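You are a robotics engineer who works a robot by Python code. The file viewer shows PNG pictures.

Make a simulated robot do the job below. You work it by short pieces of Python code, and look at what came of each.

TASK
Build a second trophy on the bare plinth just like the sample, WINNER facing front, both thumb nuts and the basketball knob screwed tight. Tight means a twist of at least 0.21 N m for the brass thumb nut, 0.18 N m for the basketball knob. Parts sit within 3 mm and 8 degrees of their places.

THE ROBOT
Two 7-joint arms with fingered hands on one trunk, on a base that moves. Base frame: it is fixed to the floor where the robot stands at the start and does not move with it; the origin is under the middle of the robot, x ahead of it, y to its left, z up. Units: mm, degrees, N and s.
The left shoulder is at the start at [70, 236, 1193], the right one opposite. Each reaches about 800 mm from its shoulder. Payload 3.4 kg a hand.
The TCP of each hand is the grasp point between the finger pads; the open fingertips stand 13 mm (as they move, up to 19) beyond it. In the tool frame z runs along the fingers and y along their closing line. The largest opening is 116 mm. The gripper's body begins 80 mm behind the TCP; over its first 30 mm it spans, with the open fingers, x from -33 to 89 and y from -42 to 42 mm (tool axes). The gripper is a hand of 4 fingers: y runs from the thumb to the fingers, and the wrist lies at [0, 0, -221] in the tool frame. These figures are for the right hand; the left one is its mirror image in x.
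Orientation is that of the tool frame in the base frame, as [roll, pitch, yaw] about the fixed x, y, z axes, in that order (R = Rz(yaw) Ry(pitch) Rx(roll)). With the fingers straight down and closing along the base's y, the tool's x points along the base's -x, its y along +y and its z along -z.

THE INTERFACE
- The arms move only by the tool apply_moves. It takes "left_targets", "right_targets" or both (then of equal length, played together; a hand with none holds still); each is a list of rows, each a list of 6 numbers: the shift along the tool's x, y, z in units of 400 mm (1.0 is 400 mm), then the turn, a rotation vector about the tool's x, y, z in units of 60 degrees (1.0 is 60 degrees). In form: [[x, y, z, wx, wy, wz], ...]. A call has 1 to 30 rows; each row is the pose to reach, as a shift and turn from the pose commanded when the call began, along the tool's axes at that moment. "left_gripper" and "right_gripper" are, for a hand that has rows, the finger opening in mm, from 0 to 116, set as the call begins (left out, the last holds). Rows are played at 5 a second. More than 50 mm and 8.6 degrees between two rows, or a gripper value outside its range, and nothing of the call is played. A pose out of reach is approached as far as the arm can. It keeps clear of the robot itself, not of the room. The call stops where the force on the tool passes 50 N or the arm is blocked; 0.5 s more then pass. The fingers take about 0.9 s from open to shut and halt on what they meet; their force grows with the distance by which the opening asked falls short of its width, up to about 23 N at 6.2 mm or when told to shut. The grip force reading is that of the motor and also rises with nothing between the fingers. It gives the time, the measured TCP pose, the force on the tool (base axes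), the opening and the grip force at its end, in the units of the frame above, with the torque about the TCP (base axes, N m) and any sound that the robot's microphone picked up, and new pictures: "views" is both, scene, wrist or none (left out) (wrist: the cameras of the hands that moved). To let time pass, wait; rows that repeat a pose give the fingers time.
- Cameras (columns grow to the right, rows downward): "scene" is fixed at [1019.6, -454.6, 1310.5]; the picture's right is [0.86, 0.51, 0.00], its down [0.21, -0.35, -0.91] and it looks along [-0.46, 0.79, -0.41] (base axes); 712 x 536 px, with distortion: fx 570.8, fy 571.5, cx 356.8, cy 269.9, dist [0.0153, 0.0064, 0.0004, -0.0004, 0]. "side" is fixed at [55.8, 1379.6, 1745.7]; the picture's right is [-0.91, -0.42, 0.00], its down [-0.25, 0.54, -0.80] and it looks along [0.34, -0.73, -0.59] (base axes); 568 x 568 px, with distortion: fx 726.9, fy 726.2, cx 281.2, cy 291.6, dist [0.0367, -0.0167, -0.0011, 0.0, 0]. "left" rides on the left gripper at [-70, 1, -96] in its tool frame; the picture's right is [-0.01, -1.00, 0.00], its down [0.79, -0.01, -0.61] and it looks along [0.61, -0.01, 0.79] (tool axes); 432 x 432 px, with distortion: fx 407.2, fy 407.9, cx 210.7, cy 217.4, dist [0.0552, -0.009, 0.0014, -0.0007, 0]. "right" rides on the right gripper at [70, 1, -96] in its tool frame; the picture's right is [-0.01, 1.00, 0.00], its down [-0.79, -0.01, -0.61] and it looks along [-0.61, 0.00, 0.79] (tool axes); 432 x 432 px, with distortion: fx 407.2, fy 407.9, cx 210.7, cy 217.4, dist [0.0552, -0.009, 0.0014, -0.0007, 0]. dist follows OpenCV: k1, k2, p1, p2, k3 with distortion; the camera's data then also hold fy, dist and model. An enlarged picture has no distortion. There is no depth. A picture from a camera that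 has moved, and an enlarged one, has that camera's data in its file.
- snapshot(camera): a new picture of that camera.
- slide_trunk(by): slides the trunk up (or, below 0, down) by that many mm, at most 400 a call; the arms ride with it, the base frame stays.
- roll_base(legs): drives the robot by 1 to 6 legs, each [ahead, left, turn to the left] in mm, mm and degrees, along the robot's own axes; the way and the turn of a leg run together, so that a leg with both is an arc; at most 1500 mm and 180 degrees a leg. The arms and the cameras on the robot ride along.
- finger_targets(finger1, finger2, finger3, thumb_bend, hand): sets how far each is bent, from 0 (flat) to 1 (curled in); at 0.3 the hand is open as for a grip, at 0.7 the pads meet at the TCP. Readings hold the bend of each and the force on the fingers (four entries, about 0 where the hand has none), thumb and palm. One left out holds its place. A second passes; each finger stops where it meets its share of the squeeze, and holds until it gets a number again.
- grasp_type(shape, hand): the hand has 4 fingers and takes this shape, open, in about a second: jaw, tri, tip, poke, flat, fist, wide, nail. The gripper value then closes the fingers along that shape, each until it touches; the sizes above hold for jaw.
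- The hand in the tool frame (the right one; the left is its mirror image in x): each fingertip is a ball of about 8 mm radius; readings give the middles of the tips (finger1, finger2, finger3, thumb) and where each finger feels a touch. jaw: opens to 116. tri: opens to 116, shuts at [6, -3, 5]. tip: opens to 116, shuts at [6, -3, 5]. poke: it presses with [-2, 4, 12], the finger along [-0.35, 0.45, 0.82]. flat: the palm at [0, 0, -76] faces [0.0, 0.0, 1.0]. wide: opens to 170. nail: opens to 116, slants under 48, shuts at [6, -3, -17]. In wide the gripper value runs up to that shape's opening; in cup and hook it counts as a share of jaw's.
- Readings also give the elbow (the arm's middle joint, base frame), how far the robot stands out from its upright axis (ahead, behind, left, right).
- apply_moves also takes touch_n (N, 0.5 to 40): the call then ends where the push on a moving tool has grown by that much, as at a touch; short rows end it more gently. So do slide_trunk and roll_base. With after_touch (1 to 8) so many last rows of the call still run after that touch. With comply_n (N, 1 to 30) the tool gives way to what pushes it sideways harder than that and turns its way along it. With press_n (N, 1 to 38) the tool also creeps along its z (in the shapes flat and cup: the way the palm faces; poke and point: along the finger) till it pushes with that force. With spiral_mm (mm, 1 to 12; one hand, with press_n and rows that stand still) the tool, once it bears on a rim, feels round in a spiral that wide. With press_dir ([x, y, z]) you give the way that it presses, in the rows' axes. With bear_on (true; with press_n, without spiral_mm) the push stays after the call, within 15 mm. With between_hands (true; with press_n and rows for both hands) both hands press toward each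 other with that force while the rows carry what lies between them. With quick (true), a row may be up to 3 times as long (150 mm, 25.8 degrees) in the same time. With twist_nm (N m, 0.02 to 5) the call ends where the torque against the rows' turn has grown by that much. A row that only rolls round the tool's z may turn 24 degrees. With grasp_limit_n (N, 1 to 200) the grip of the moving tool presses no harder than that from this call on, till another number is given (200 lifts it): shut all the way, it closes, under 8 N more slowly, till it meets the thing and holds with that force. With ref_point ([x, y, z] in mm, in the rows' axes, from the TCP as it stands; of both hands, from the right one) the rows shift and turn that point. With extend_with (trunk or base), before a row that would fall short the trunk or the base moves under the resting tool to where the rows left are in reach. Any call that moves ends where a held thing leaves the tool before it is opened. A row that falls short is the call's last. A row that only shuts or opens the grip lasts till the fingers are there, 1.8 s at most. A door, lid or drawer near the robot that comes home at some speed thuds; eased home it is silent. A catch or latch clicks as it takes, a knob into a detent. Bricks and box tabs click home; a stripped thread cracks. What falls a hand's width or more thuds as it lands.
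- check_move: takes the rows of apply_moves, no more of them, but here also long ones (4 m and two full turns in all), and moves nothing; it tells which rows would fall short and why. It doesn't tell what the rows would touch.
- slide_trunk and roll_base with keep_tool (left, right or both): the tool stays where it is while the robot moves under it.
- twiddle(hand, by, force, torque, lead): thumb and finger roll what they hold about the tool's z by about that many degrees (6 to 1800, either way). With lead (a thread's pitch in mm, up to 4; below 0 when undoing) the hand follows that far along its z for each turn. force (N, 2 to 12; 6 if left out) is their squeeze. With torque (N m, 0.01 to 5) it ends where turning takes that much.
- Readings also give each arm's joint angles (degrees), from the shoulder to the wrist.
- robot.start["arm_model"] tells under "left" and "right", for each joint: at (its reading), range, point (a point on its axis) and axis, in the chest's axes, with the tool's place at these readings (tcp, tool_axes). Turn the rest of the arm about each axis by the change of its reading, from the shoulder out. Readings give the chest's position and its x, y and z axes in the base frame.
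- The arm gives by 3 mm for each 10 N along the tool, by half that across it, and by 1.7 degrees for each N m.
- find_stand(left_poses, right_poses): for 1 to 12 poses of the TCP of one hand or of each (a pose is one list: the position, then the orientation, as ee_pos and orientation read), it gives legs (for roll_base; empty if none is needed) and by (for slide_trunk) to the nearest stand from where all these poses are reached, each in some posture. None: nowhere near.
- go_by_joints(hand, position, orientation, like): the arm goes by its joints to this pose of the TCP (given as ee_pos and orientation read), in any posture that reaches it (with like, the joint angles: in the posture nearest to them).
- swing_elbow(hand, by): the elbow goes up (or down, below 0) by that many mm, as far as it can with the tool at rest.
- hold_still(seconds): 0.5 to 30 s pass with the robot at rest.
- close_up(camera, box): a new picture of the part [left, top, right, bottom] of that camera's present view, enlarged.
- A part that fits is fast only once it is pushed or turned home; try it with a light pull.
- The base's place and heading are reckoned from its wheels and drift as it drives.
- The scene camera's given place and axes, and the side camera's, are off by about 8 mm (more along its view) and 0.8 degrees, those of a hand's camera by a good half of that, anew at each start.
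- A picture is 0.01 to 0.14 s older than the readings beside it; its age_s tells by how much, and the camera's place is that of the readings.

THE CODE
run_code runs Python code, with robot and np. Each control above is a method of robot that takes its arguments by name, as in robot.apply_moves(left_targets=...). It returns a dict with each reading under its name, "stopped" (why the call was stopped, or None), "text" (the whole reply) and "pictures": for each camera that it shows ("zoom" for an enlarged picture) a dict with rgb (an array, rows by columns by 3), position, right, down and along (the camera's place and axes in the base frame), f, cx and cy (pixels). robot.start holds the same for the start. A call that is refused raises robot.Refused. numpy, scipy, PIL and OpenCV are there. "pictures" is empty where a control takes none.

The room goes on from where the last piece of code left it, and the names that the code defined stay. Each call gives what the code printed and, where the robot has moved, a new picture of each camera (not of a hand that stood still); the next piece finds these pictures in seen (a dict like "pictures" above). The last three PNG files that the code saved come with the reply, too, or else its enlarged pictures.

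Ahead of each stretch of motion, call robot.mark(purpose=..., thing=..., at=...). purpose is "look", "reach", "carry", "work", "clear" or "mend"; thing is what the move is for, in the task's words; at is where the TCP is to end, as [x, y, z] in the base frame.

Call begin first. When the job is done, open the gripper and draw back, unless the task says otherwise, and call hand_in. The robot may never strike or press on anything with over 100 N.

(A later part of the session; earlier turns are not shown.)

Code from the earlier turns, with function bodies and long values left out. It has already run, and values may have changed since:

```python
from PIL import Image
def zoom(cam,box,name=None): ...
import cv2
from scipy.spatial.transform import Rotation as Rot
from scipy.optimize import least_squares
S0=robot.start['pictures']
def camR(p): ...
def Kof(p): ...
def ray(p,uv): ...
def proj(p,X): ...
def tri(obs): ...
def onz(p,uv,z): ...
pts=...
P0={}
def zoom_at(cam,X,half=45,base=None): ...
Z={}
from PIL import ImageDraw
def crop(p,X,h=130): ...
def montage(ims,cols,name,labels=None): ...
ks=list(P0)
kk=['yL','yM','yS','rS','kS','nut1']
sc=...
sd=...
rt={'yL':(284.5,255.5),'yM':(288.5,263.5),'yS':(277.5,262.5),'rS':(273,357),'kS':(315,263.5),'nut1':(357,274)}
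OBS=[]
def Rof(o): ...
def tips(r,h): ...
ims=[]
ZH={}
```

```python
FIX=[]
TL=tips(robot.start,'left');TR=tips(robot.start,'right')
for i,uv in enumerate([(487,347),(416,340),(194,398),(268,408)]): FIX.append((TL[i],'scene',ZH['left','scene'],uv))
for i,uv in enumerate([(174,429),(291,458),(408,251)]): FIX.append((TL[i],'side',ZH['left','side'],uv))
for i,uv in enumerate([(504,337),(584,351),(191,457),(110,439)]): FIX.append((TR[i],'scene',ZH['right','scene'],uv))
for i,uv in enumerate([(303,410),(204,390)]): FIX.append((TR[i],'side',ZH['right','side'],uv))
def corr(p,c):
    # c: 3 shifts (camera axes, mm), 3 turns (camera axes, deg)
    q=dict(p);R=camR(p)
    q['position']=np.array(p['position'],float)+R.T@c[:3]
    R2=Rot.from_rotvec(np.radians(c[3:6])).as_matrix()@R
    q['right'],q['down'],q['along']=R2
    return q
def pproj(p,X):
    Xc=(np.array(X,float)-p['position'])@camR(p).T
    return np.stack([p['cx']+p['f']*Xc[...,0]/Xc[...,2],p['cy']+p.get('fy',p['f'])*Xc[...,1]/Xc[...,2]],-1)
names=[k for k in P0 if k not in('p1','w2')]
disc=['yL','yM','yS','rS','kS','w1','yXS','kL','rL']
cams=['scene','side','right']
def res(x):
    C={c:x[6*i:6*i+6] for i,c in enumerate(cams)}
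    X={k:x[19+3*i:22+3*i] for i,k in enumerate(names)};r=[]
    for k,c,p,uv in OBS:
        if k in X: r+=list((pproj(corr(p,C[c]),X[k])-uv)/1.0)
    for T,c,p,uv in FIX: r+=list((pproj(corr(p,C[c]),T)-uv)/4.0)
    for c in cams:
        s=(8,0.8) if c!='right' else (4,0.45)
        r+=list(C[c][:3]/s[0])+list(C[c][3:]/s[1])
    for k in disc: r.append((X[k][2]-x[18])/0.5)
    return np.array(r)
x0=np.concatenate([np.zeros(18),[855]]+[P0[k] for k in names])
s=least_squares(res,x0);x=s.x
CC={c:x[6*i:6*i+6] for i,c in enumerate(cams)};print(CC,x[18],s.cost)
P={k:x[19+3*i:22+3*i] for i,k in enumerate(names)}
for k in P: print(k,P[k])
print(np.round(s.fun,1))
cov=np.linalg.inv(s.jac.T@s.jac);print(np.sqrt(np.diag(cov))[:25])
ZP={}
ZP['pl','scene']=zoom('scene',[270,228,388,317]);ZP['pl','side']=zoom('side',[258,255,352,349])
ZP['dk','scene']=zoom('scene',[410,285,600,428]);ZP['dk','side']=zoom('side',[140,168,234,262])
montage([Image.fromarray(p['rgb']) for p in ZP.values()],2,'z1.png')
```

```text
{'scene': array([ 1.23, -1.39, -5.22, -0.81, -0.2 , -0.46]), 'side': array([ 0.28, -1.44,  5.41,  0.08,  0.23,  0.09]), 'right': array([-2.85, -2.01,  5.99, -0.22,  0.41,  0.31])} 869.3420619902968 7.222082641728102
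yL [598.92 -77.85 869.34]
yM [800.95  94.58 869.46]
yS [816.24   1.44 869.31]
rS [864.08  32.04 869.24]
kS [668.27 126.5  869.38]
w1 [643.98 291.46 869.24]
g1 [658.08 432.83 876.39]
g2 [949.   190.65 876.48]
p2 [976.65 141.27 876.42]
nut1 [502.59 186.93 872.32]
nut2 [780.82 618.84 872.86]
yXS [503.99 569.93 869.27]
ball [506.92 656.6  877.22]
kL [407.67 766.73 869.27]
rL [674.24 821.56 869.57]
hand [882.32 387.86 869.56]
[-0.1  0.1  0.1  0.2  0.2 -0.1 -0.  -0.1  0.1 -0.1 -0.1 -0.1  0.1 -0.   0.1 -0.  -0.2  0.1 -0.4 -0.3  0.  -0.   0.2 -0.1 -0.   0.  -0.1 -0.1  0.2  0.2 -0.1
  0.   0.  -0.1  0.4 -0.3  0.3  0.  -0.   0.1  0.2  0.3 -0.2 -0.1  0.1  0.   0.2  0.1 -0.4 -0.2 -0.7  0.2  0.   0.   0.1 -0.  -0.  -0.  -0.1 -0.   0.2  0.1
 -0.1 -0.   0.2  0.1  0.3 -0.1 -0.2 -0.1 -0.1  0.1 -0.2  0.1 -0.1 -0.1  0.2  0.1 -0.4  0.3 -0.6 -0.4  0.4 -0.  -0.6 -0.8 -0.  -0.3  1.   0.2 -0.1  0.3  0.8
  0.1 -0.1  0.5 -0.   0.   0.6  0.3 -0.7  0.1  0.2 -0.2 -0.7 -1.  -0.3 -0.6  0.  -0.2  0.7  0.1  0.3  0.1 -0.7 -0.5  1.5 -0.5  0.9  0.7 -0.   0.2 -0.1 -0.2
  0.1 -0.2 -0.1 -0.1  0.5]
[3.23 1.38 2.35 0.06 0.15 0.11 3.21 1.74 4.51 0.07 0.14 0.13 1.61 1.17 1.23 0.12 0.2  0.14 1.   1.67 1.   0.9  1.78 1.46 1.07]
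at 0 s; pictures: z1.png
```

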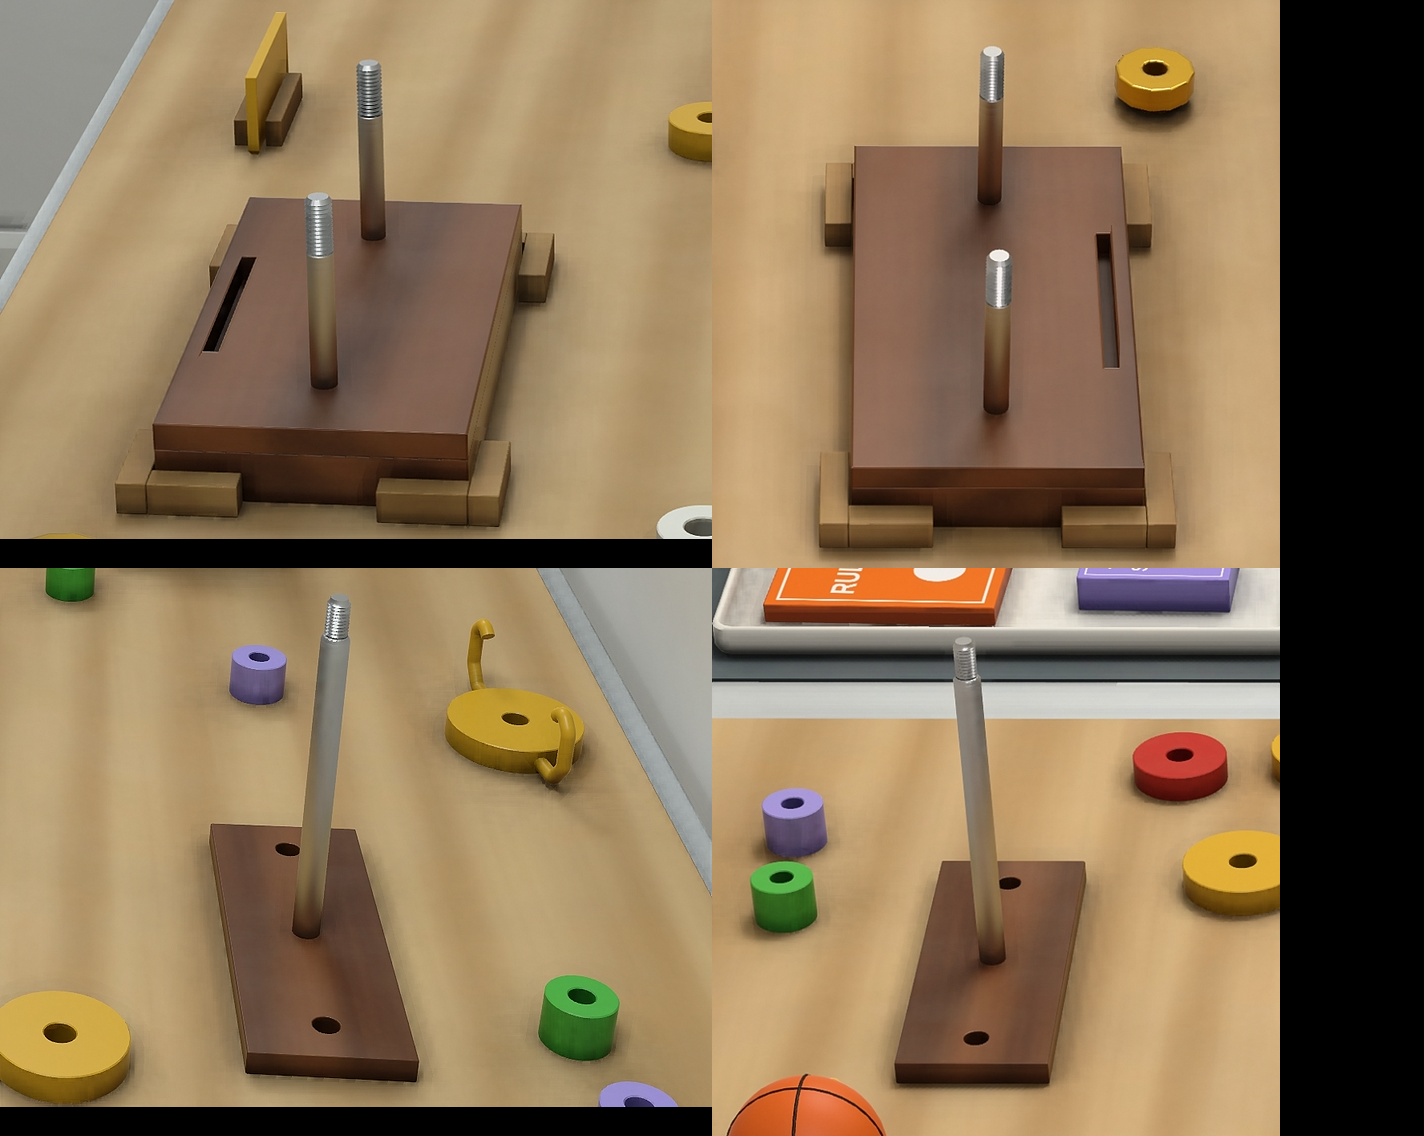

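```python
def C_(p,c): return corr(p,CC[c])
def tri2(pa,a,pb,b): return tri([(C_(pa,'scene'),a),(C_(pb,'side'),b)])
F={}
for k,a,b in [('sR',(318.5,197),(280,51)),('sL',(369,63.5),(287,256)),('cFR',(154,425),(409,147)),('cBR',(467,434),(143,146)),('cBL',(521.5,205),(139,467)),('cFL',(250,197.5),(432,468)),
 ('slFR',(202,351),(399,234)),('slBR',(219,351),(384,234)),('slBL',(256,257.5),(390,368)),('slFL',(241,257),(408,368))]:
    F[k],e=tri2(ZP['pl','scene'],a,ZP['pl','side'],b);print(k,F[k],np.round(e,2))
for k,a,b in [('rod',(339.5,31),(251,73)),('hR',(326,457.5),(298,315)),('hL',(287.5,281.5),(264,470.5)),('dFR',(246,485),(373.5,294)),('dBR',(418,493),(230,293.5)),('dBL',(356,261.5),(183.5,496)),('dFL',(211,256),(337,496))]:
    F[k],e=tri2(ZP['dk','scene'],a,ZP['dk','side'],b);print(k,F[k],np.round(e,2))
def ang(a,b): d=F[b]-F[a]; return round(np.degrees(np.arctan2(d[1],d[0])),2),round(np.linalg.norm(d),2)
for a,b in [('sR','sL'),('cFR','cFL'),('cFR','cBR'),('cFL','cBL'),('slFR','slFL'),('slFR','slBR'),('hR','hL'),('dFR','dFL'),('dFR','dBR')]: print(a,b,ang(a,b))
P['p1']=onz(C_(Z['p1','scene'],'scene'),[o for o in OBS if o[0]=='p1'][0][3],876.4)
P['w2']=onz(C_(Z['w2','side'],'side'),[o for o in OBS if o[0]=='w2'][0][3],869.3)
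print(P['p1'],P['w2'])
# edge-based fit of a ring
from scipy.ndimage import map_coordinates,gaussian_filter
def edge_pts(p,uv,nrm,L=5,sig=0.8):
    img=p.get('_g')
    if img is None: img=gaussian_filter(p['rgb'].astype(float),(sig,sig,0))
    t=np.arange(-L,L+.01,0.25)
    xy=uv[:,None,:]+t[None,:,None]*nrm[:,None,:]
    prof=np.stack([map_coordinates(img[...,c],[xy[...,1],xy[...,0]],order=1,mode='nearest') for c in range(3)],-1)
    g=np.linalg.norm(np.gradient(prof,axis=1),axis=-1)*4
    i=g.argmax(1);w=g.max(1)
    H,W=img.shape[:2];ok=(i>0)&(i<len(t)-1)&(uv[:,0]>L)&(uv[:,1]>L)&(uv[:,0]<W-L)&(uv[:,1]<H-L)
    return uv+t[i][:,None]*nrm,w*ok
def circ(c,r,th): return np.array(c)+r*np.stack([np.cos(th),np.sin(th),0*th],-1)
def draw_cyl(d,p,c,r,h,col=(0,255,255),rh=None):
    th=np.linspace(0,2*np.pi,73)
    for cc,rr in [(c,r),(np.array(c)-[0,0,h],r)]+([(c,rh)] if rh else []):
        for u,v in pproj(p,circ(cc,rr,th)): d.point((u,v),fill=col)
def fit_size(k,cam,r0,h0):
    p=C_(Z[k,cam],cam);c=P[k];a=np.arctan2(*(p['position']-c)[[1,0]]);x=np.array([r0,h0])
    th=np.linspace(-1.3,1.3,40)
    def model(x,dt=0): return np.concatenate([pproj(p,circ(c,x[0],a+np.pi+th+dt)),pproj(p,circ(c-[0,0,x[1]],x[0],a+th+dt))])
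    for L in (10,5,3):
        uv=model(x);t=model(x,1e-3)-uv;n=np.stack([t[:,1],-t[:,0]],-1);n/=np.linalg.norm(n,axis=1)[:,None]
        e,w=edge_pts(p,uv,n,L)
        x=least_squares(lambda x:((model(x)-e)*n).sum(1)*(w>3),x,loss='soft_l1').x
    return x
g0={'yL':(27,11),'yM':(24,11),'yS':(20,11),'rS':(19,11),'kS':(22,11),'w1':(12.5,11),'g1':(12,18),'g2':(12,18),'p1':(12,18),'p2':(12,18),'yXS':(15,11),'kL':(28,11),'rL':(30,11),'hand':(28,11),'w2':(12.5,11),'nut1':(14,10),'nut2':(14,10)}
for k,(r0,h0) in g0.items():
    print(k,[fit_size(k,cam,r0,h0)*[2,1] for cam in ['scene','side'] if (k,cam) not in [('w2','scene'),('p1','side')]])
```

```text
sR [519.01 293.68 941.18] [0.03 0.03]
sL [472.68 393.44 940.99] [0.03 0.03]
cFR [490.7  248.15 882.02] [0.29 0.29]
cBR [571.71 286.07 882.41] [0.05 0.05]
cBL [500.89 439.15 882.2 ] [0.03 0.03]
cFL [419.62 401.39 882.11] [0.14 0.14]
slFR [474.65 295.17 882.32] [0.11 0.11]
slBR [479.1  297.45 882.42] [0.19 0.19]
slBL [449.81 361.16 882.18] [0.35 0.35]
slFL [445.   359.09 882.2 ] [0.09 0.09]
rod [ 853.41  194.31 1000.51] [0.39 0.39]
hR [876.25 144.5  867.38] [0.12 0.12]
hL [830.2  244.47 867.33] [0.14 0.14]
dFR [857.9  117.82 866.97] [0.2 0.2]
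dBR [908.44 141.47 867.14] [0.19 0.19]
dBL [848.37 271.31 867.21] [0.33 0.33]
dFL [797.9  247.61 867.16] [0.24 0.24]
sR sL (np.float64(114.91), np.float64(109.99))
cFR cFL (np.float64(114.88), np.float64(168.92))
cFR cBR (np.float64(25.08), np.float64(89.44))
cFL cBL (np.float64(24.92), np.float64(89.61))
slFR slFL (np.float64(114.88), np.float64(70.46))
slFR slBR (np.float64(27.05), np.float64(5.0))
hR hL (np.float64(114.73), np.float64(110.07))
dFR dFL (np.float64(114.81), np.float64(142.98))
dFR dBR (np.float64(25.08), np.float64(55.81))
[772.71 376.66 876.4 ] [566.67 757.38 869.3 ]
yL [array([53.4 , 10.94]), array([53.28, 12.87])]
yM [array([46.32, 11.08]), array([46.45, 12.59])]
yS [array([39.56, 10.94]), array([39.87, 12.57])]
rS [array([37.61, 10.73]), array([38.03, 10.12])]
kS [array([43.38, 10.73]), array([43.83, 10.24])]
w1 [array([26.12, 10.28]), array([26.03,  9.99])]
g1 [array([23.56, 17.66]), array([23.89, 17.21])]
g2 [array([23.58, 17.82]), array([23.82, 17.36])]
p1 [array([23.81, 17.57])]
p2 [array([23.49, 18.09]), array([23.77, 17.47])]
yXS [array([31.66, 10.69]), array([31.68, 10.63])]
kL [array([57.16, 10.78]), array([57.69, 10.41])]
rL [array([59.68, 10.55]), array([59.62, 10.45])]
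hand [array([55.54, 10.74]), array([55.52, 10.82])]
w2 [array([25.72, 10.24])]
nut1 [array([26.05,  9.2 ]), array([27.16,  8.31])]
nut2 [array([26.51,  8.84]), array([26.55,  8.98])]
at 0 s; pictures: none, as the robot has not moved
```

```python
A=np.radians(24.9);U=np.array([np.cos(A),np.sin(A),0]);V=np.array([-np.sin(A),np.cos(A),0]);EZ=np.array([0,0,1.])
def uvz(X): X=np.array(X,float); return np.array([X@U,X@V,X[2]])
def W(u,v,z): return u*U+v*V+z*EZ
for k in P: print(k,uvz(P[k]))
for k in F: print(k,uvz(F[k]))
ZP['plate','scene']=zoom('scene',[295,225,335,257]);ZP['plate','side']=zoom('side',[318,360,366,408])
ZP['sp','scene']=zoom('scene',[400,148,530,246]);ZP['sp','side']=zoom('side',[112,248,206,342])
montage([Image.fromarray(ZP[k]['rgb']) for k in [('plate','scene'),('plate','side'),('sp','scene'),('sp','side')]],2,'z1.png')
ZP['b','side']=zoom('side',[370,370,568,568],'z2.png')
X,e=tri([(C_(S0['side'],'side'),(467,493)),(S0['left'],(321,42))]);print('estop',X,e)
for uv in [(262,100),(268,160),(300,178),(270,30),(400,0)]: print(uv,onz(S0['left'],uv,X[2]-20))
for uv in [(432,505),(445,450),(470,412),(520,415),(567,428),(440,540)]: print(uv,onz(C_(S0['side'],'side'),uv,X[2]-20))
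for uv in [(407,567),(352,195),(330,50)]: print('bench',uvz(onz(C_(S0['side'],'side'),uv,852)))
for uv in [(394.5,527),(349,193.5),(16,525)]: print('board',uvz(onz(C_(S0['side'],'side'),uv,858.8)))
```

```text
yL [ 510.47 -322.78  869.34]
yM [ 766.32 -251.45  869.46]
yS [ 740.98 -342.36  869.31]
rS [ 797.25 -334.74  869.24]
kS [ 659.41 -166.63  869.38]
w1 [706.84  -6.77 869.24]
g1 [779.15 115.52 876.39]
g2 [ 941.05 -226.63  876.48]
p2 [ 945.35 -283.06  876.42]
nut1 [534.58 -42.05 872.32]
nut2 [968.79 232.56 872.86]
yXS [697.1  304.76 869.27]
ball [736.25 382.14 877.22]
kL [692.59 523.82 869.27]
rL [957.47 461.31 869.57]
hand [963.61 -19.68 869.56]
p1 [859.47  16.31 876.4 ]
w2 [832.88 448.39 869.3 ]
sR [594.41  47.86 941.18]
sL [594.39 157.85 940.99]
cFR [549.57  18.48 882.02]
cBR [639.01  18.77 882.41]
cBL [639.23 187.44 882.2 ]
cFL [549.62 187.41 882.11]
slFR [554.8   67.89 882.32]
slBR [559.8   68.08 882.42]
slBL [560.06 138.2  882.18]
slFL [554.82 138.35 882.2 ]
rod [ 855.89 -183.07 1000.51]
hR [ 855.64 -237.86  867.38]
hL [ 855.96 -127.8   867.33]
dFR [ 827.76 -254.34  866.97]
dBR [ 883.56 -254.17  867.14]
dBL [ 883.75 -111.1   867.21]
dFL [ 827.98 -111.36  867.16]
estop [133.47 128.18 259.93] [np.float64(3.3743224689615174), np.float64(3.374322468961573)]
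(262, 100) [ -6.91 240.35 239.93]
(268, 160) [-171.89  209.69  239.93]
(300, 178) [-227.61  115.9   239.93]
(270, 30) [149.44 236.92 239.93]
(400, 0) [206.39 -27.27 239.93]
(432, 505) [206.73 187.03 239.93]
(445, 450) [223.87  -0.36 239.93]
(470, 412) [ 196.7  -167.6   239.93]
(520, 415) [  67.45 -216.14  239.93]
(567, 428) [ -57.92 -221.59  239.93]
(440, 540) [162.45 275.95 239.93]
bench [465.11 647.97 852.  ]
bench [ 465.08 -387.3   852.  ]
bench [  468.72 -1483.29   852.  ]
board [475.6  589.73 858.8 ]
board [ 473.28 -382.66  858.8 ]
board [1012.63  588.22  858.8 ]
at 0 s; pictures: z1.png, z2.png
```

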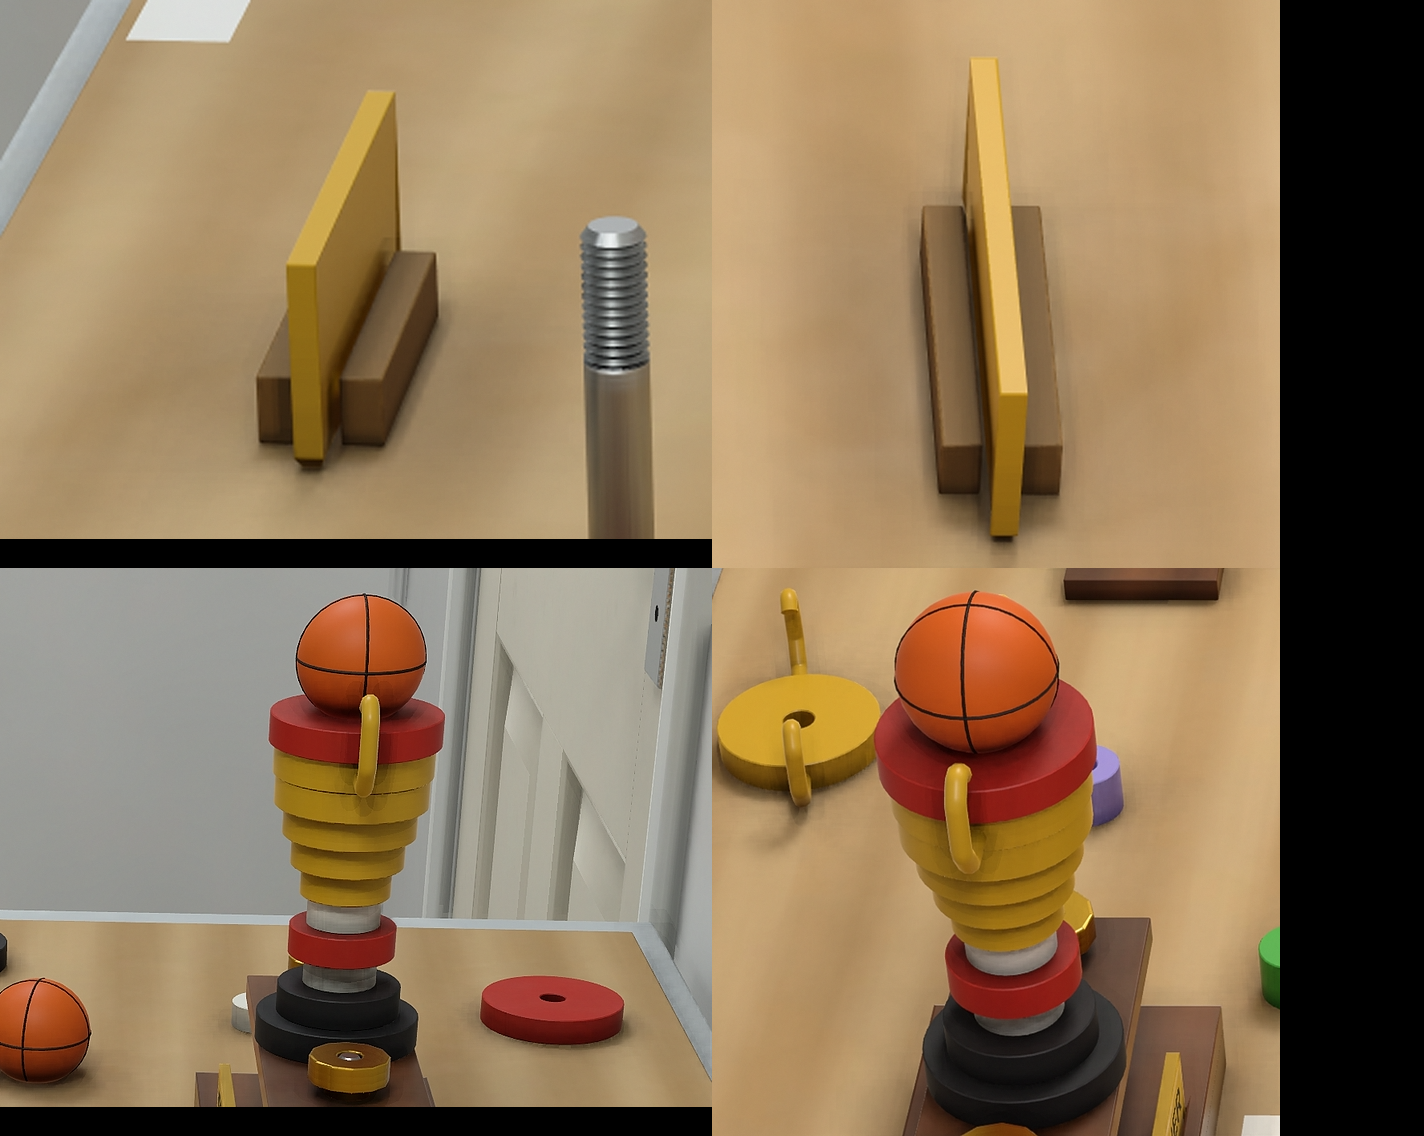

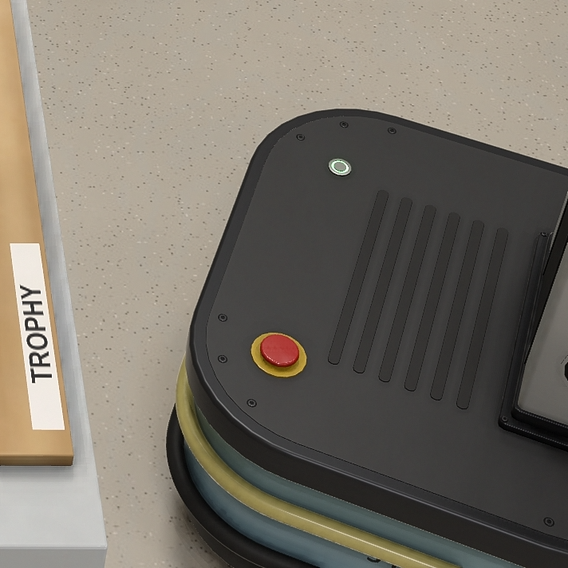

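```python
import time
for k,a,b in [('plRF',(287,264),(971-712,59)),('plRB',(315,265),(971-712,59)),('plLF',(368,90),(1027-712,393))]: pass
for k,a,b in [('pRF',(287,264),(997-712,58)),('pRB',(315,265),(971-712,58)),('pLF',(368,90),(1027-712,393)),('pLB',(395,91.5),(1001-712,393))]:
    F[k],e=tri2(ZP['plate','scene'],a,ZP['plate','side'],b);print(k,uvz(F[k]),np.round(e,2))
F['sball'],e=tri2(ZP['sp','scene'],(361,658-568),ZP['sp','side'],(977-712,672-568));print('sample ball',uvz(F['sball']),e)
F['snutR'],e=tri2(ZP['sp','scene'],(350,1056-568),ZP['sp','side'],(977-712,672-568))
pc=C_(S0['right'],'right')
for uv in [(140,76),(345,0),(0,135),(70,105),(250,35)]: print('floor line',uvz(onz(pc,uv,0)),uvz(onz(pc,uv,60)))
for uv in [(30,298),(432,135),(200,228)]: print('bench top',uvz(onz(pc,uv,852)))
zl=zoom('left',[230,0,432,202],'z1.png');zr=zoom('right',[0,0,432,300],'z2.png')
pb=C_(ZP['b','side'],'side')
for uv in [(166,445),(175,485),(200,520),(250,562),(172,410)]: print('bumper',onz(pb,uv,80),onz(pb,uv,120))
for uv in [(188,350),(215,255),(260,140),(330,108),(450,135),(567,172),(200,390),(260,455),(400,510),(560,555)]: print('top',onz(pb,uv,250))
ZP['h','scene']=zoom_at('scene',P['hand']+[0,0,-10],40);ZP['h','side']=zoom_at('side',P['hand'],35)
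montage([Image.fromarray(ZP['h',c]['rgb']) for c in ['scene','side']],2,'z3.png')
```

```text
pRF [532.54 282.66 888.15] [0.2 0.2]
pRB [536.34 282.64 888.12] [0.18 0.18]
pLF [532.57 352.31 888.26] [0.19 0.19]
pLB [536.31 352.26 888.17] [0.29 0.29]
sample ball [ 843.67  238.43 1066.99] [np.float64(0.23589638592821496), np.float64(0.235896385928202)]
floor line [ 471.96 -429.57    0.  ] [ 458.76 -411.33   60.  ]
floor line [534.42 152.2   -0.  ] [518.08 141.23  60.  ]
floor line [ 445.97 -928.05    0.  ] [ 434.07 -884.77   60.  ]
floor line [ 457.53 -667.44    0.  ] [ 445.05 -637.25   60.  ]
floor line [505.57 -99.54   0.  ] [490.68 -97.86  60.  ]
bench top [ 460.89 -435.17  852.  ]
bench top [442.99  39.83 852.  ]
bench top [ 450.89 -197.1   852.  ]
bumper [215.39 128.47  80.  ] [211.6  158.43 120.  ]
bumper [195.87 166.75  80.  ] [192.55 195.79 120.  ]
bumper [165.38 192.57  80.  ] [162.79 221.   120.  ]
bumper [113.97 214.99  80.  ] [112.62 242.88 120.  ]
bumper [221.17  88.23  80.  ] [217.24 119.16 120.  ]
top [209.25 152.87 250.  ]
top [216.01  38.34 250.  ]
top [ 214.29 -120.57  250.  ]
top [ 162.48 -192.37  250.  ]
top [  48.8  -205.74  250.  ]
top [ -60.92 -204.2   250.  ]
top [188.44 189.55 250.  ]
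top [125.7  231.98 250.  ]
top [  9.78 235.09 250.  ]
top [-113.75  222.1   250.  ]
at 0 s; pictures: z1.png, z2.png, z3.png
```

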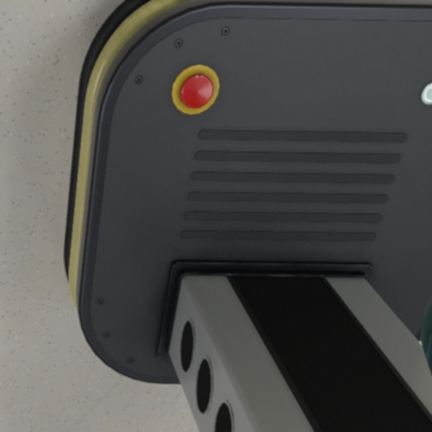

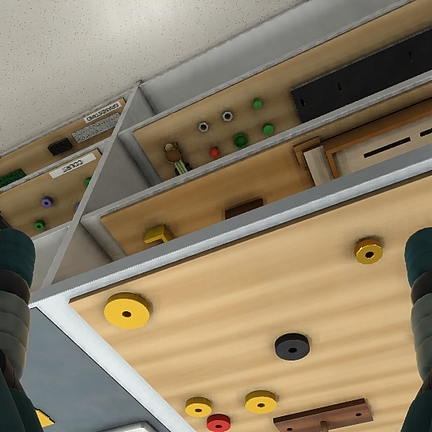

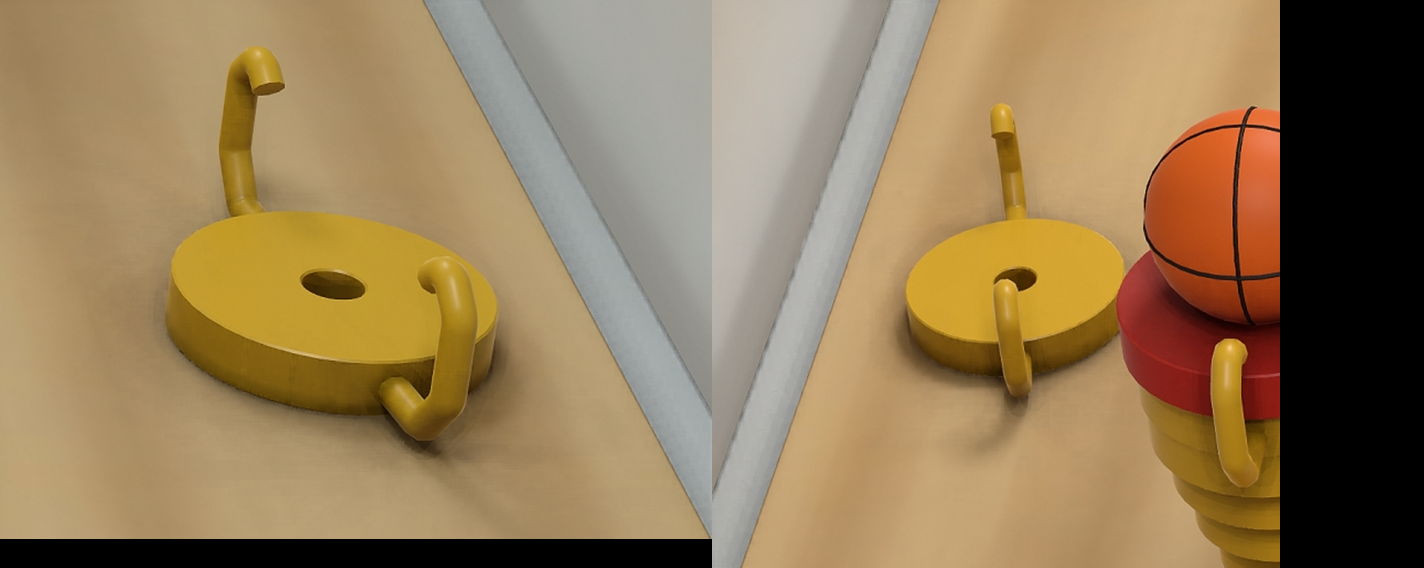

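```python
AM=robot.start['arm_model']
def rod(a,t):
    K=np.array([[0,-a[2],a[1]],[a[2],0,-a[0]],[-a[1],a[0],0]]);return np.eye(3)+np.sin(t)*K+(1-np.cos(t))*K@K
AX={h:np.array(AM[h]['axis'])/np.linalg.norm(AM[h]['axis'],axis=1)[:,None] for h in AM}
PT={h:np.array(AM[h]['point']) for h in AM}
def fk(h,q):
    m=AM[h];R=np.eye(3);t=np.zeros(3);pts=[];axs=[]
    for i in range(7):
        pts.append(R@PT[h][i]+t);axs.append(R@AX[h][i])
        Ri=rod(AX[h][i],np.radians(q[i]-m['at'][i]));t=t+R@(PT[h][i]-Ri@PT[h][i]);R=R@Ri
    return R@np.array(m['tcp'])+t,R@np.array(m['tool_axes']).T,np.array(pts),np.array(axs)
for h in AM:
    for e in [2,10,20,40,60,90,120,130,144]:
        q=np.array(AM[h]['at']);q[3]=e;_,_,pp,_=fk(h,q);print(h,e,round(np.linalg.norm(pp[5]-pp[1])),end=' | ')
    print();print(fk(h,np.zeros(7)))
print(robot.find_stand(right_poses=[list(W(969,233,872))+[180,0,0]]))
for k,a,b in [('hLtop',(258,50),(1002-712,283)),('hRtop',(440,259),(1002-712,106))]:
    X,e=tri2(ZP['h','scene'],a,ZP['h','side'],b);print(k,uvz(X)-uvz(P['hand']),e)
```

```text
left 2 578 | left 10 580 | left 20 578 | left 40 562 | left 60 529 | left 90 449 | left 120 339 | left 130 297 | left 144 235 | 
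(array([  69.33,  235.46, -797.96]), array([[-0.,  1.,  0.],
       [ 1.,  0.,  0.],
       [ 0.,  0., -1.]]), array([[  68.3 ,  167.5 ,    0.4 ],
       [  68.3 ,  234.4 ,    0.5 ],
       [  68.47,  234.5 ,  -81.59],
       [  97.33,  234.73, -273.02],
       [  68.76,  234.89, -370.16],
       [  69.04,  235.17, -576.56],
       [  69.13,  235.26, -631.56]]), array([[ 0., -1., -0.],
       [ 1., -0.,  0.],
       [-0., -0.,  1.],
       [ 0., -1., -0.],
       [-0., -0.,  1.],
       [ 0., -1., -0.],
       [-0., -0.,  1.]]))
right 2 578 | right 10 580 | right 20 578 | right 40 562 | right 60 529 | right 90 449 | right 120 339 | right 130 297 | right 144 235 | 
(array([  69.38, -236.81, -798.64]), array([[-0.,  1.,  0.],
       [ 1.,  0.,  0.],
       [ 0.,  0., -1.]]), array([[  68.3 , -170.9 ,   -0.1 ],
       [  68.35, -237.8 ,   -0.27],
       [  68.43, -237.7 ,  -82.26],
       [  97.39, -237.45, -273.7 ],
       [  68.82, -237.28, -370.96],
       [  69.09, -237.08, -577.24],
       [  69.17, -236.98, -632.24]]), array([[ 0., -1., -0.],
       [-1.,  0., -0.],
       [ 0.,  0., -1.],
       [-0., -1., -0.],
       [ 0.,  0., -1.],
       [-0., -1., -0.],
       [ 0.,  0., -1.]]))
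{'stopped': None, 'text': 'legs: None\nby: None', 'legs': None, 'by': None, 'pictures': {}}
hLtop [-7.86 40.03 26.83] [np.float64(0.5533985972548311), np.float64(0.5533985972546873)]
hRtop [  6.46 -39.63  27.1 ] [np.float64(0.4740982875829135), np.float64(0.4740982875828997)]
at 0 s; pictures: scene, side
```

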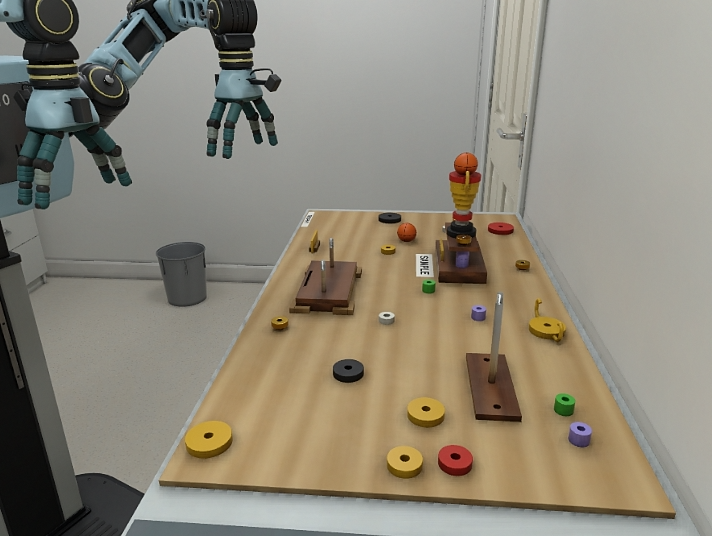

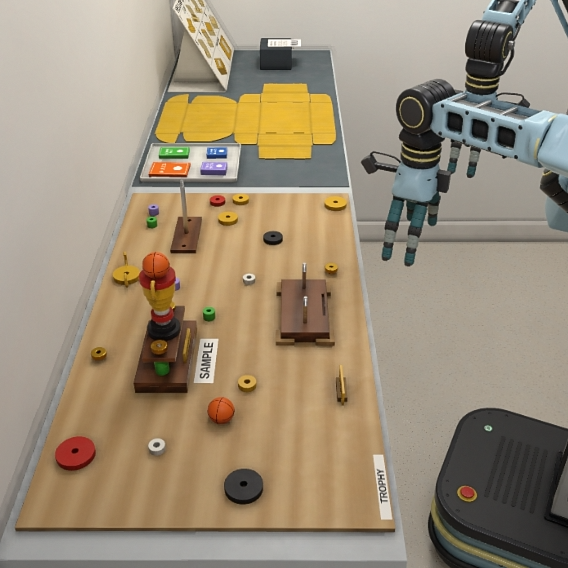

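```python
def Rx(t): return rod([1,0,0],t)
def Ry(t): return rod([0,1,0],t)
def Rz(t): return rod([0,0,1],t)
SH={'right':np.array([68.35,-237.8,-0.3]),'left':np.array([68.3,234.4,0.5])}
E0=np.array([29.,0,-273.4]);F0=np.array([-28.3,0,-303.5]);R0=np.array([[0,1,0],[1,0,0],[0,0,-1.]])
RNG=np.array(AM['right']['range']);LW=221.3
q4g=np.radians(np.linspace(11,144,400));d4g=np.array([np.linalg.norm(E0+Ry(-t)@F0) for t in q4g])
def toolR(h,psi,th):
    psi,th=np.radians(psi),np.radians(th);a=np.array([np.cos(psi),np.sin(psi),0])
    z=a*np.sin(th)-EZ*np.cos(th);c=a*np.cos(th)+EZ*np.sin(th);x=c if h=='right' else -c
    return np.stack([x,np.cross(z,x),z],1)
def wrap(a): return (a+180)%360-180
def ik_all(h,p,R,sw=np.arange(-180,180,10.)):
    # p,R in chest frame; returns list of (q,elbow,wrist,swivel)
    s=-1 if h=='right' else 1;w=p-R[:,2]*LW;d=w-SH[h];D=np.linalg.norm(d)
    if D>d4g[0] or D<d4g[-1]: return None
    q4=np.interp(-D,-d4g,q4g);w0=E0+Ry(-q4)@F0;n0=w0/D;m0=E0-n0*(E0@n0);m0/=np.linalg.norm(m0);B0=np.stack([n0,m0,np.cross(n0,m0)],1)
    n=d/D;e1=-EZ+n*n[2];e1/=np.linalg.norm(e1);e2=np.cross(n,e1)*s
    t=np.radians(sw);m=np.cos(t)[:,None]*e1+np.sin(t)[:,None]*e2
    B=np.stack([np.broadcast_to(n,m.shape),m,np.cross(n,m)],2);Rs=B@B0.T
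    e=Rot.from_matrix(Rs).as_euler('YXZ',degrees=True)
    Rw=np.transpose(Rs@Ry(-q4),(0,2,1))@R@R0.T
    f=Rot.from_matrix(Rw).as_euler('ZYZ',degrees=True)
    out=[]
    for a in (np.stack([-e[:,0],s*e[:,1],s*e[:,2]],1),np.stack([-(e[:,0]+180),s*(180-e[:,1]),s*(e[:,2]+180)],1)):
        for b in (np.stack([s*f[:,0],-f[:,1],s*f[:,2]],1),np.stack([s*(f[:,0]+180),f[:,1],s*(f[:,2]+180)],1)):
            out.append(wrap(np.concatenate([a,np.full((len(t),1),np.degrees(q4)),b],1)))
    q=np.concatenate(out);el=np.tile(SH[h]+Rs@E0,(4,1));S=np.tile(sw,4)
    mg=np.minimum(q-RNG[:,0],RNG[:,1]-q)
    return q,el,w,S,mg,D
import warnings;warnings.filterwarnings('ignore')
for h in AM:
    p,R,_,_=fk(h,AM[h]['at']);q,el,w,S,mg,D=ik_all(h,p,R,np.arange(-180,180,1.));i=np.abs(q-AM[h]['at']).sum(1).argmin();print(h,q[i],AM[h]['at'],S[i])
# obstacles in table coordinates
T={k:uvz(v) for k,v in P.items()};TF={k:uvz(v) for k,v in F.items()}
ZT=858.8
RAD={'yL':26.8,'yM':23.3,'yS':19.9,'rS':19,'kS':21.9,'w1':13,'w2':13,'g1':12,'g2':12,'p1':12,'p2':12,'yXS':15.9,'kL':28.8,'rL':29.9,'hand':27.8,'nut1':13.4,'nut2':13.4,'ball':20}
def sd_cyl(X,u,v,r,zt):
    a=np.hypot(X[...,0]-u,X[...,1]-v)-r;b=X[...,2]-zt
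    return np.where((a<0)&(b<0),np.maximum(a,b),np.hypot(np.maximum(a,0),np.maximum(b,0)))
def sd_box(X,u0,u1,v0,v1,zt):
    a=np.maximum(u0-X[...,0],X[...,0]-u1);b=np.maximum(v0-X[...,1],X[...,1]-v1);c=X[...,2]-zt
    m=np.maximum(np.maximum(a,b),c)
    return np.where(m<0,m,np.sqrt(np.maximum(a,0)**2+np.maximum(b,0)**2+np.maximum(c,0)**2))
def obstacles(done,skip=()):
    O={'table':('b',462,1030,-1500,650,ZT),'wall':('b',1035,1200,-1500,1500,2500),'splinth':('b',798,889,153,323,882.3),'sdeck':('b',815,872,166,310,926),'snutR':('c',843.7,183.4,14,941),'snutL':('c',843.7,293.4,14,941),
       'scol':('c',843.7,238.4,30,1087),'shand':('b',840,848,192,285,1060),'splate':('b',804,810,203,274,904),'plinth':('b',549,640,18,188,882.3),'sR':('c',594.4,47.9,4,941),'sL':('c',594.4,157.9,4,941)}
    for k in RAD:
        if k not in done: O[k]=('c',T[k][0],T[k][1],RAD[k],T[k][2]+(20 if k=='ball' else 0))
    if 'hand' not in done: O['handles']=('b',952,976,-66,26,898)
    else: O['handles']=('b',591,598,57,149,1060)
    if 'plate' in done: O['plate']=('b',555,560,68,138,904)
    else: O['plate']=('b',526,543,282,353,888.3)
    if 'deck' in done: O['deck']=('b',566,623,31,175,926);O['rod']=('c',594.4,102.9,5,1059.5)
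    else: O['deck']=('b',827,884,-255,-111,867.3);O['rod']=('c',855.9,-183,5,1001)
    if 'nut1' in done: O['sR']=('c',594.4,47.9,14,941)
    if 'nut2' in done: O['sL']=('c',594.4,157.9,14,941)
    n=sum(k in done for k in DISCS)
    if n: O['stack']=('c',594.4,102.9,29,926+10.5*n)
    return {k:v for k,v in O.items() if k not in skip}
DISCS=['kL','kS','w1','rS','w2','yXS','yS','yM','yL','hand','rL']
def clear(X,r,O):
    d=np.stack([(sd_cyl(X,*o[1:]) if o[0]=='c' else sd_box(X,*o[1:]))-r for o in O.values()],-1)
    return d
def hand_spheres(h):
    s=1 if h=='right' else -1;L=[]
    for x in(-18,18):
        for y in(-27,0,27):
            for z in(-93,-115): L.append((x,y,z,15))
    L+=[(0,0,-145,32),(0,0,-175,30),(-s*38,0,-105,12),(-s*38,0,-125,12),(s*74,0,-100,19),(s*48,0,-104,12),(0,0,-221,50)]
    return np.array(L,float)
HS={h:hand_spheres(h) for h in AM}
def evalpose(h,stand,dz,p,R,O,swr=np.arange(-30,181,15.)):
    u0,v0,phi=stand;Rb=Rz(np.radians(phi));c=np.array([u0,v0,1194.9+dz])
    r=ik_all(h,Rb.T@(p-c),Rb.T@R,swr)
    if r is None: return None
    q,el,w,S,mg,D=r;mg[:,3]+=10;jm=mg.min(1);ok=jm>5
    if not ok.any(): return None
    q,el,S,jm=q[ok],el[ok],S[ok],jm[ok]
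    t=np.linspace(0,1,5)[None,:,None]
    Xa=np.concatenate([SH[h]+(el-SH[h])[:,None]*t,el[:,None]+(w-el)[:,None]*t],1)
    Xf=Xa[:,3:];dd=np.maximum(np.abs(Xf-[0,0,-20])-[110,150,130],0);selfc=np.linalg.norm(dd,axis=-1).min(1)-50
    dd=np.maximum(np.abs(Xf[...,:2]-[-150,0])-[115,80],0);selfc=np.minimum(selfc,np.linalg.norm(dd,axis=-1).min(1)-50)
    ac=clear(Xa@Rb.T+c,52,O).min((1,2))
    sc_=np.minimum(np.minimum(jm,ac/1.5),np.minimum(selfc/1.5,(580-D)*1.5));i=sc_.argmax()
    return sc_[i],q[i],S[i],D,ac[i],selfc[i]
def handclear(h,p,R,O):
    d=clear(p+HS[h][:,:3]@R.T,HS[h][:,3],O);i=np.unravel_index(d.argmin(),d.shape);return d.min(),list(O)[i[1]]
def pinch_pose(h,X,psi,th,px=-19):
    R=toolR(h,psi,th);s=1 if h=='right' else -1;return np.array(X)-R@[s*px,0,5],R
ORDER=['p1','p2','g1','g2','plate','deck','nut1','nut2']+DISCS+['ball']
for k in ORDER:
    if k not in T or k in('ball',): continue
    O=obstacles(ORDER[:ORDER.index(k)+1]);O.pop('handles') if k=='hand' else None
    print(k,' '.join('%d:%d'%(psi,handclear('right',*pinch_pose('right',[T[k][0],T[k][1],ZT+9],psi,55),O)[0]) for psi in range(-90,136,15)))
```

```text
left [ 33.78 125.36 -18.04 130.22 -55.09  86.08 -66.94] [33.82, 125.0, -18.04, 130.23, -55.25, 86.26, -66.72] 113.0
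right [ 147.22   10.17 -109.47  113.83  -37.17   68.08  172.4 ] [147.09, 10.04, -109.49, 113.86, -37.22, 68.02, 172.49] 143.0
p1 -90:-38 -75:-23 -60:20 -45:30 -30:41 -15:44 0:44 15:44 30:44 45:44 60:42 75:-1 90:-26 105:4 120:24 135:2
p2 -90:34 -75:20 -60:-7 -45:-27 -30:7 -15:28 0:42 15:44 30:44 45:44 60:44 75:44 90:39 105:-5 120:-47 135:-83
g1 -90:-6 -75:13 -60:31 -45:44 -30:38 -15:23 0:32 15:25 30:30 45:44 60:41 75:44 90:44 105:44 120:44 135:44
g2 -90:40 -75:24 -60:4 -45:-12 -30:-19 -15:-11 0:-2 15:17 30:33 45:43 60:44 75:44 90:43 105:-1 120:-43 135:-79
nut1 -90:-10 -75:10 -60:32 -45:44 -30:46 -15:49 0:51 15:49 30:46 45:44 60:44 75:44 90:44 105:44 120:44 135:44
nut2 -90:16 -75:32 -60:12 -45:0 -30:-13 -15:-33 0:-47 15:-26 30:-11 45:0 60:12 75:35 90:16 105:-28 120:-70 135:-106
kL -90:44 -75:44 -60:44 -45:44 -30:44 -15:44 0:44 15:44 30:44 45:44 60:44 75:40 90:30 105:19 120:25 135:37
kS -90:44 -75:30 -60:39 -45:44 -30:44 -15:44 0:44 15:44 30:44 45:44 60:44 75:44 90:44 105:44 120:44 135:36
w1 -90:41 -75:19 -60:-6 -45:-37 -30:-15 -15:-4 0:-3 15:17 30:39 45:44 60:44 75:44 90:44 105:44 120:44 135:44
rS -90:35 -75:33 -60:33 -45:37 -30:41 -15:41 0:40 15:40 30:41 45:42 60:44 75:44 90:44 105:44 120:44 135:44
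w2 -90:44 -75:44 -60:44 -45:44 -30:44 -15:35 0:20 15:15 30:6 45:6 60:16 75:-10 90:-42 105:-26 120:16 135:28
yXS -90:12 -75:16 -60:30 -45:44 -30:44 -15:44 0:44 15:44 30:43 45:7 60:-15 75:-5 90:30 105:44 120:17 135:-27
yS -90:34 -75:40 -60:43 -45:44 -30:44 -15:44 0:44 15:44 30:44 45:44 60:44 75:44 90:44 105:44 120:44 135:44
yM -90:44 -75:44 -60:44 -45:44 -30:44 -15:44 0:44 15:44 30:44 45:44 60:44 75:44 90:44 105:44 120:44 135:44
yL -90:44 -75:44 -60:44 -45:49 -30:51 -15:54 0:58 15:54 30:51 45:49 60:44 75:44 90:44 105:44 120:44 135:44
hand -90:21 -75:32 -60:17 -45:38 -30:44 -15:44 0:44 15:44 30:44 45:44 60:44 75:44 90:21 105:-23 120:-65 135:-101
rL -90:27 -75:44 -60:44 -45:44 -30:44 -15:44 0:44 15:44 30:44 45:3 60:-16 75:7 90:27 105:-17 120:-59 135:-95
at 0 s; pictures: none, as the robot has not moved
```

```python
def pick_opts(h,k,ths=(45,55,65)):
    O=obstacles(ORDER[:ORDER.index(k)+1]);L=[]
    if k=='hand': O.pop('handles')
    if k=='ball': return [(psi,0,)+pinch_pose(h,T[k],psi,0,19)+(O,) for psi in range(-90,181,45)]
    if k=='plate': return [(psi,0,)+pinch_pose(h,[534.4,317.5,882],psi,0,0)+(O,) for psi in (90,-90)]
    if k=='deck': return [(psi,70,)+pinch_pose(h,[855.9,-183,960],psi,70)+(O,) for psi in range(-30,91,15)]
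    for th in ths+((0,) if k in('nut1','nut2','yS','yM','yL','hand','rL') else ()):
        if k=='nut1' and th: continue
        for psi in range(-90,136,10):
            if k=='hand' and abs(wrap(2*(psi-100))/2)>25: continue
            p,R=pinch_pose(h,[T[k][0],T[k][1],ZT+9],psi,th)
            if handclear(h,p,R,O)[0]>15: L.append((psi,th,p,R,O))
    return L
PO={(h,k):pick_opts(h,k) for h in AM for k in ORDER}
def best(h,stand,opts,dzs):
    b=(-99,)
    for psi,th,p,R,O in opts:
        for dz in dzs:
            r=evalpose(h,stand,dz,p,R,O)
            if r and r[0]>b[0]: b=(round(r[0]),psi,th,dz,int(r[2]),int(r[3]))
    return b
def place_score(h,stand,dz,th=55):
    O=obstacles(ORDER[:9]);out=[]
    for psi in range(-90,181,15):
        sc_=[]
        for z in (935,1075):
            r=evalpose(h,stand,dz,*pinch_pose(h,[594.4,102.9,z],psi,th),O);sc_.append(r[0] if r else -99)
        if min(sc_)>10: out.append('%d:%d'%(psi,min(sc_)))
    return ' '.join(out)
def stand_for(S,phi,h='right'):
    c=np.array([S[0],S[1],0])-Rz(np.radians(phi))@SH[h];return (round(c[0]),round(c[1]),phi)
t0=time.time()
for S,phi in [((420,-60),75),((420,-180),75),((390,-120),60)]:
    st=stand_for(S,phi);print('STAND',st)
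    print({k:best('right',st,PO['right',k],(-80,40,160)) for k in ORDER})
    for dz in(-80,40,160): print(dz,place_score('right',st,dz))
    print(time.time()-t0)
```

```text
STAND (173, -64, 75)
{'p1': (52, 10, 55, 160, 150, 435), 'p2': (44, 10, 45, 40, 15, 494), 'g1': (54, 90, 45, 160, 150, 477), 'g2': (45, -80, 45, 40, 150, 532), 'plate': (49, 90, 0, 160, 90, 464), 'deck': (34, -15, 70, 160, 180, 387), 'nut1': (23, 20, 0, 160, 150, 293), 'nut2': (49, 70, 55, -80, 60, 515), 'kL': (40, 70, 45, 40, 105, 534), 'kS': (38, -80, 45, 160, 150, 381), 'w1': (47, 110, 45, 160, 180, 467), 'rS': (57, -90, 55, 160, 180, 518), 'w2': (32, 50, 45, 40, 105, 543), 'yXS': (41, 100, 45, 40, 105, 420), 'yS': (47, -90, 65, 160, 180, 499), 'yM': (51, -80, 55, 160, 165, 465), 'yL': (15, -90, 65, 160, 180, 390), 'hand': (35, 80, 65, -80, 180, 548), 'rL': (-17, 30, 65, -80, 135, 574), 'ball': (44, 90, 0, 40, 105, 543)}
-80 120:10 135:14 150:16 165:11 180:12
40 120:16 135:13 150:19 165:20 180:21
160 105:14 120:23 135:23 150:28 165:29 180:36
5.7650768756866455
STAND (173, -184, 75)
{'p1': (49, 40, 55, 160, 135, 465), 'p2': (49, 0, 55, 160, 180, 500), 'g1': (65, 80, 55, 160, 120, 489), 'g2': (49, 20, 55, 160, 180, 505), 'plate': (39, -90, 0, 40, 105, 525), 'deck': (35, 15, 70, 160, 180, 385), 'nut1': (31, 70, 0, 160, 75, 326), 'nut2': (34, 70, 55, -80, -15, 557), 'kL': (10, 70, 65, -80, -30, 573), 'kS': (37, 130, 55, 40, 180, 432), 'w1': (54, 110, 45, 160, 150, 461), 'rS': (43, -80, 55, 160, 150, 486), 'w2': (-99,), 'yXS': (41, 100, 45, 40, 105, 494), 'yS': (54, -80, 45, 160, 165, 430), 'yM': (48, -50, 45, 160, 150, 403), 'yL': (38, -90, 55, 160, 150, 354), 'hand': (36, 80, 65, -80, 45, 527), 'rL': (-99,), 'ball': (-99,)}
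-80 105:13 120:23 135:33 150:22 165:18 180:14
40 15:10 105:12 120:23 135:33 150:26 165:23 180:22
160 15:18 30:10 90:12 105:20 120:29 135:34 150:37 165:30 180:24
11.01172947883606
STAND (150, -60, 60)
{'p1': (58, 40, 55, 160, 135, 479), 'p2': (51, 30, 55, 40, 15, 524), 'g1': (68, 70, 45, 160, 105, 471), 'g2': (49, 20, 55, 160, 30, 542), 'plate': (46, 90, 0, 160, 90, 522), 'deck': (48, 30, 70, 160, 180, 446), 'nut1': (29, -10, 0, 160, 120, 316), 'nut2': (32, 70, 65, -80, 15, 554), 'kL': (20, 50, 55, -80, 15, 553), 'kS': (55, 110, 45, 160, 180, 484), 'w1': (56, 100, 55, 160, 150, 490), 'rS': (53, -80, 45, 160, 150, 498), 'w2': (3, 60, 55, -80, 135, 557), 'yXS': (38, 100, 45, 40, 105, 475), 'yS': (54, -60, 45, 160, 165, 429), 'yM': (53, 0, 45, 160, 180, 410), 'yL': (37, -90, 55, 160, 165, 363), 'hand': (33, 80, 55, -80, 45, 557), 'rL': (-99,), 'ball': (-99,)}
-80 105:15 120:25 135:26 150:18 165:13 180:11
40 105:14 120:24 135:28 150:27 165:21 180:20
160 -15:10 0:12 90:13 105:22 120:31 135:32 150:32 165:29 180:22
16.86689043045044
at 0 s; pictures: none, as the robot has not moved
```

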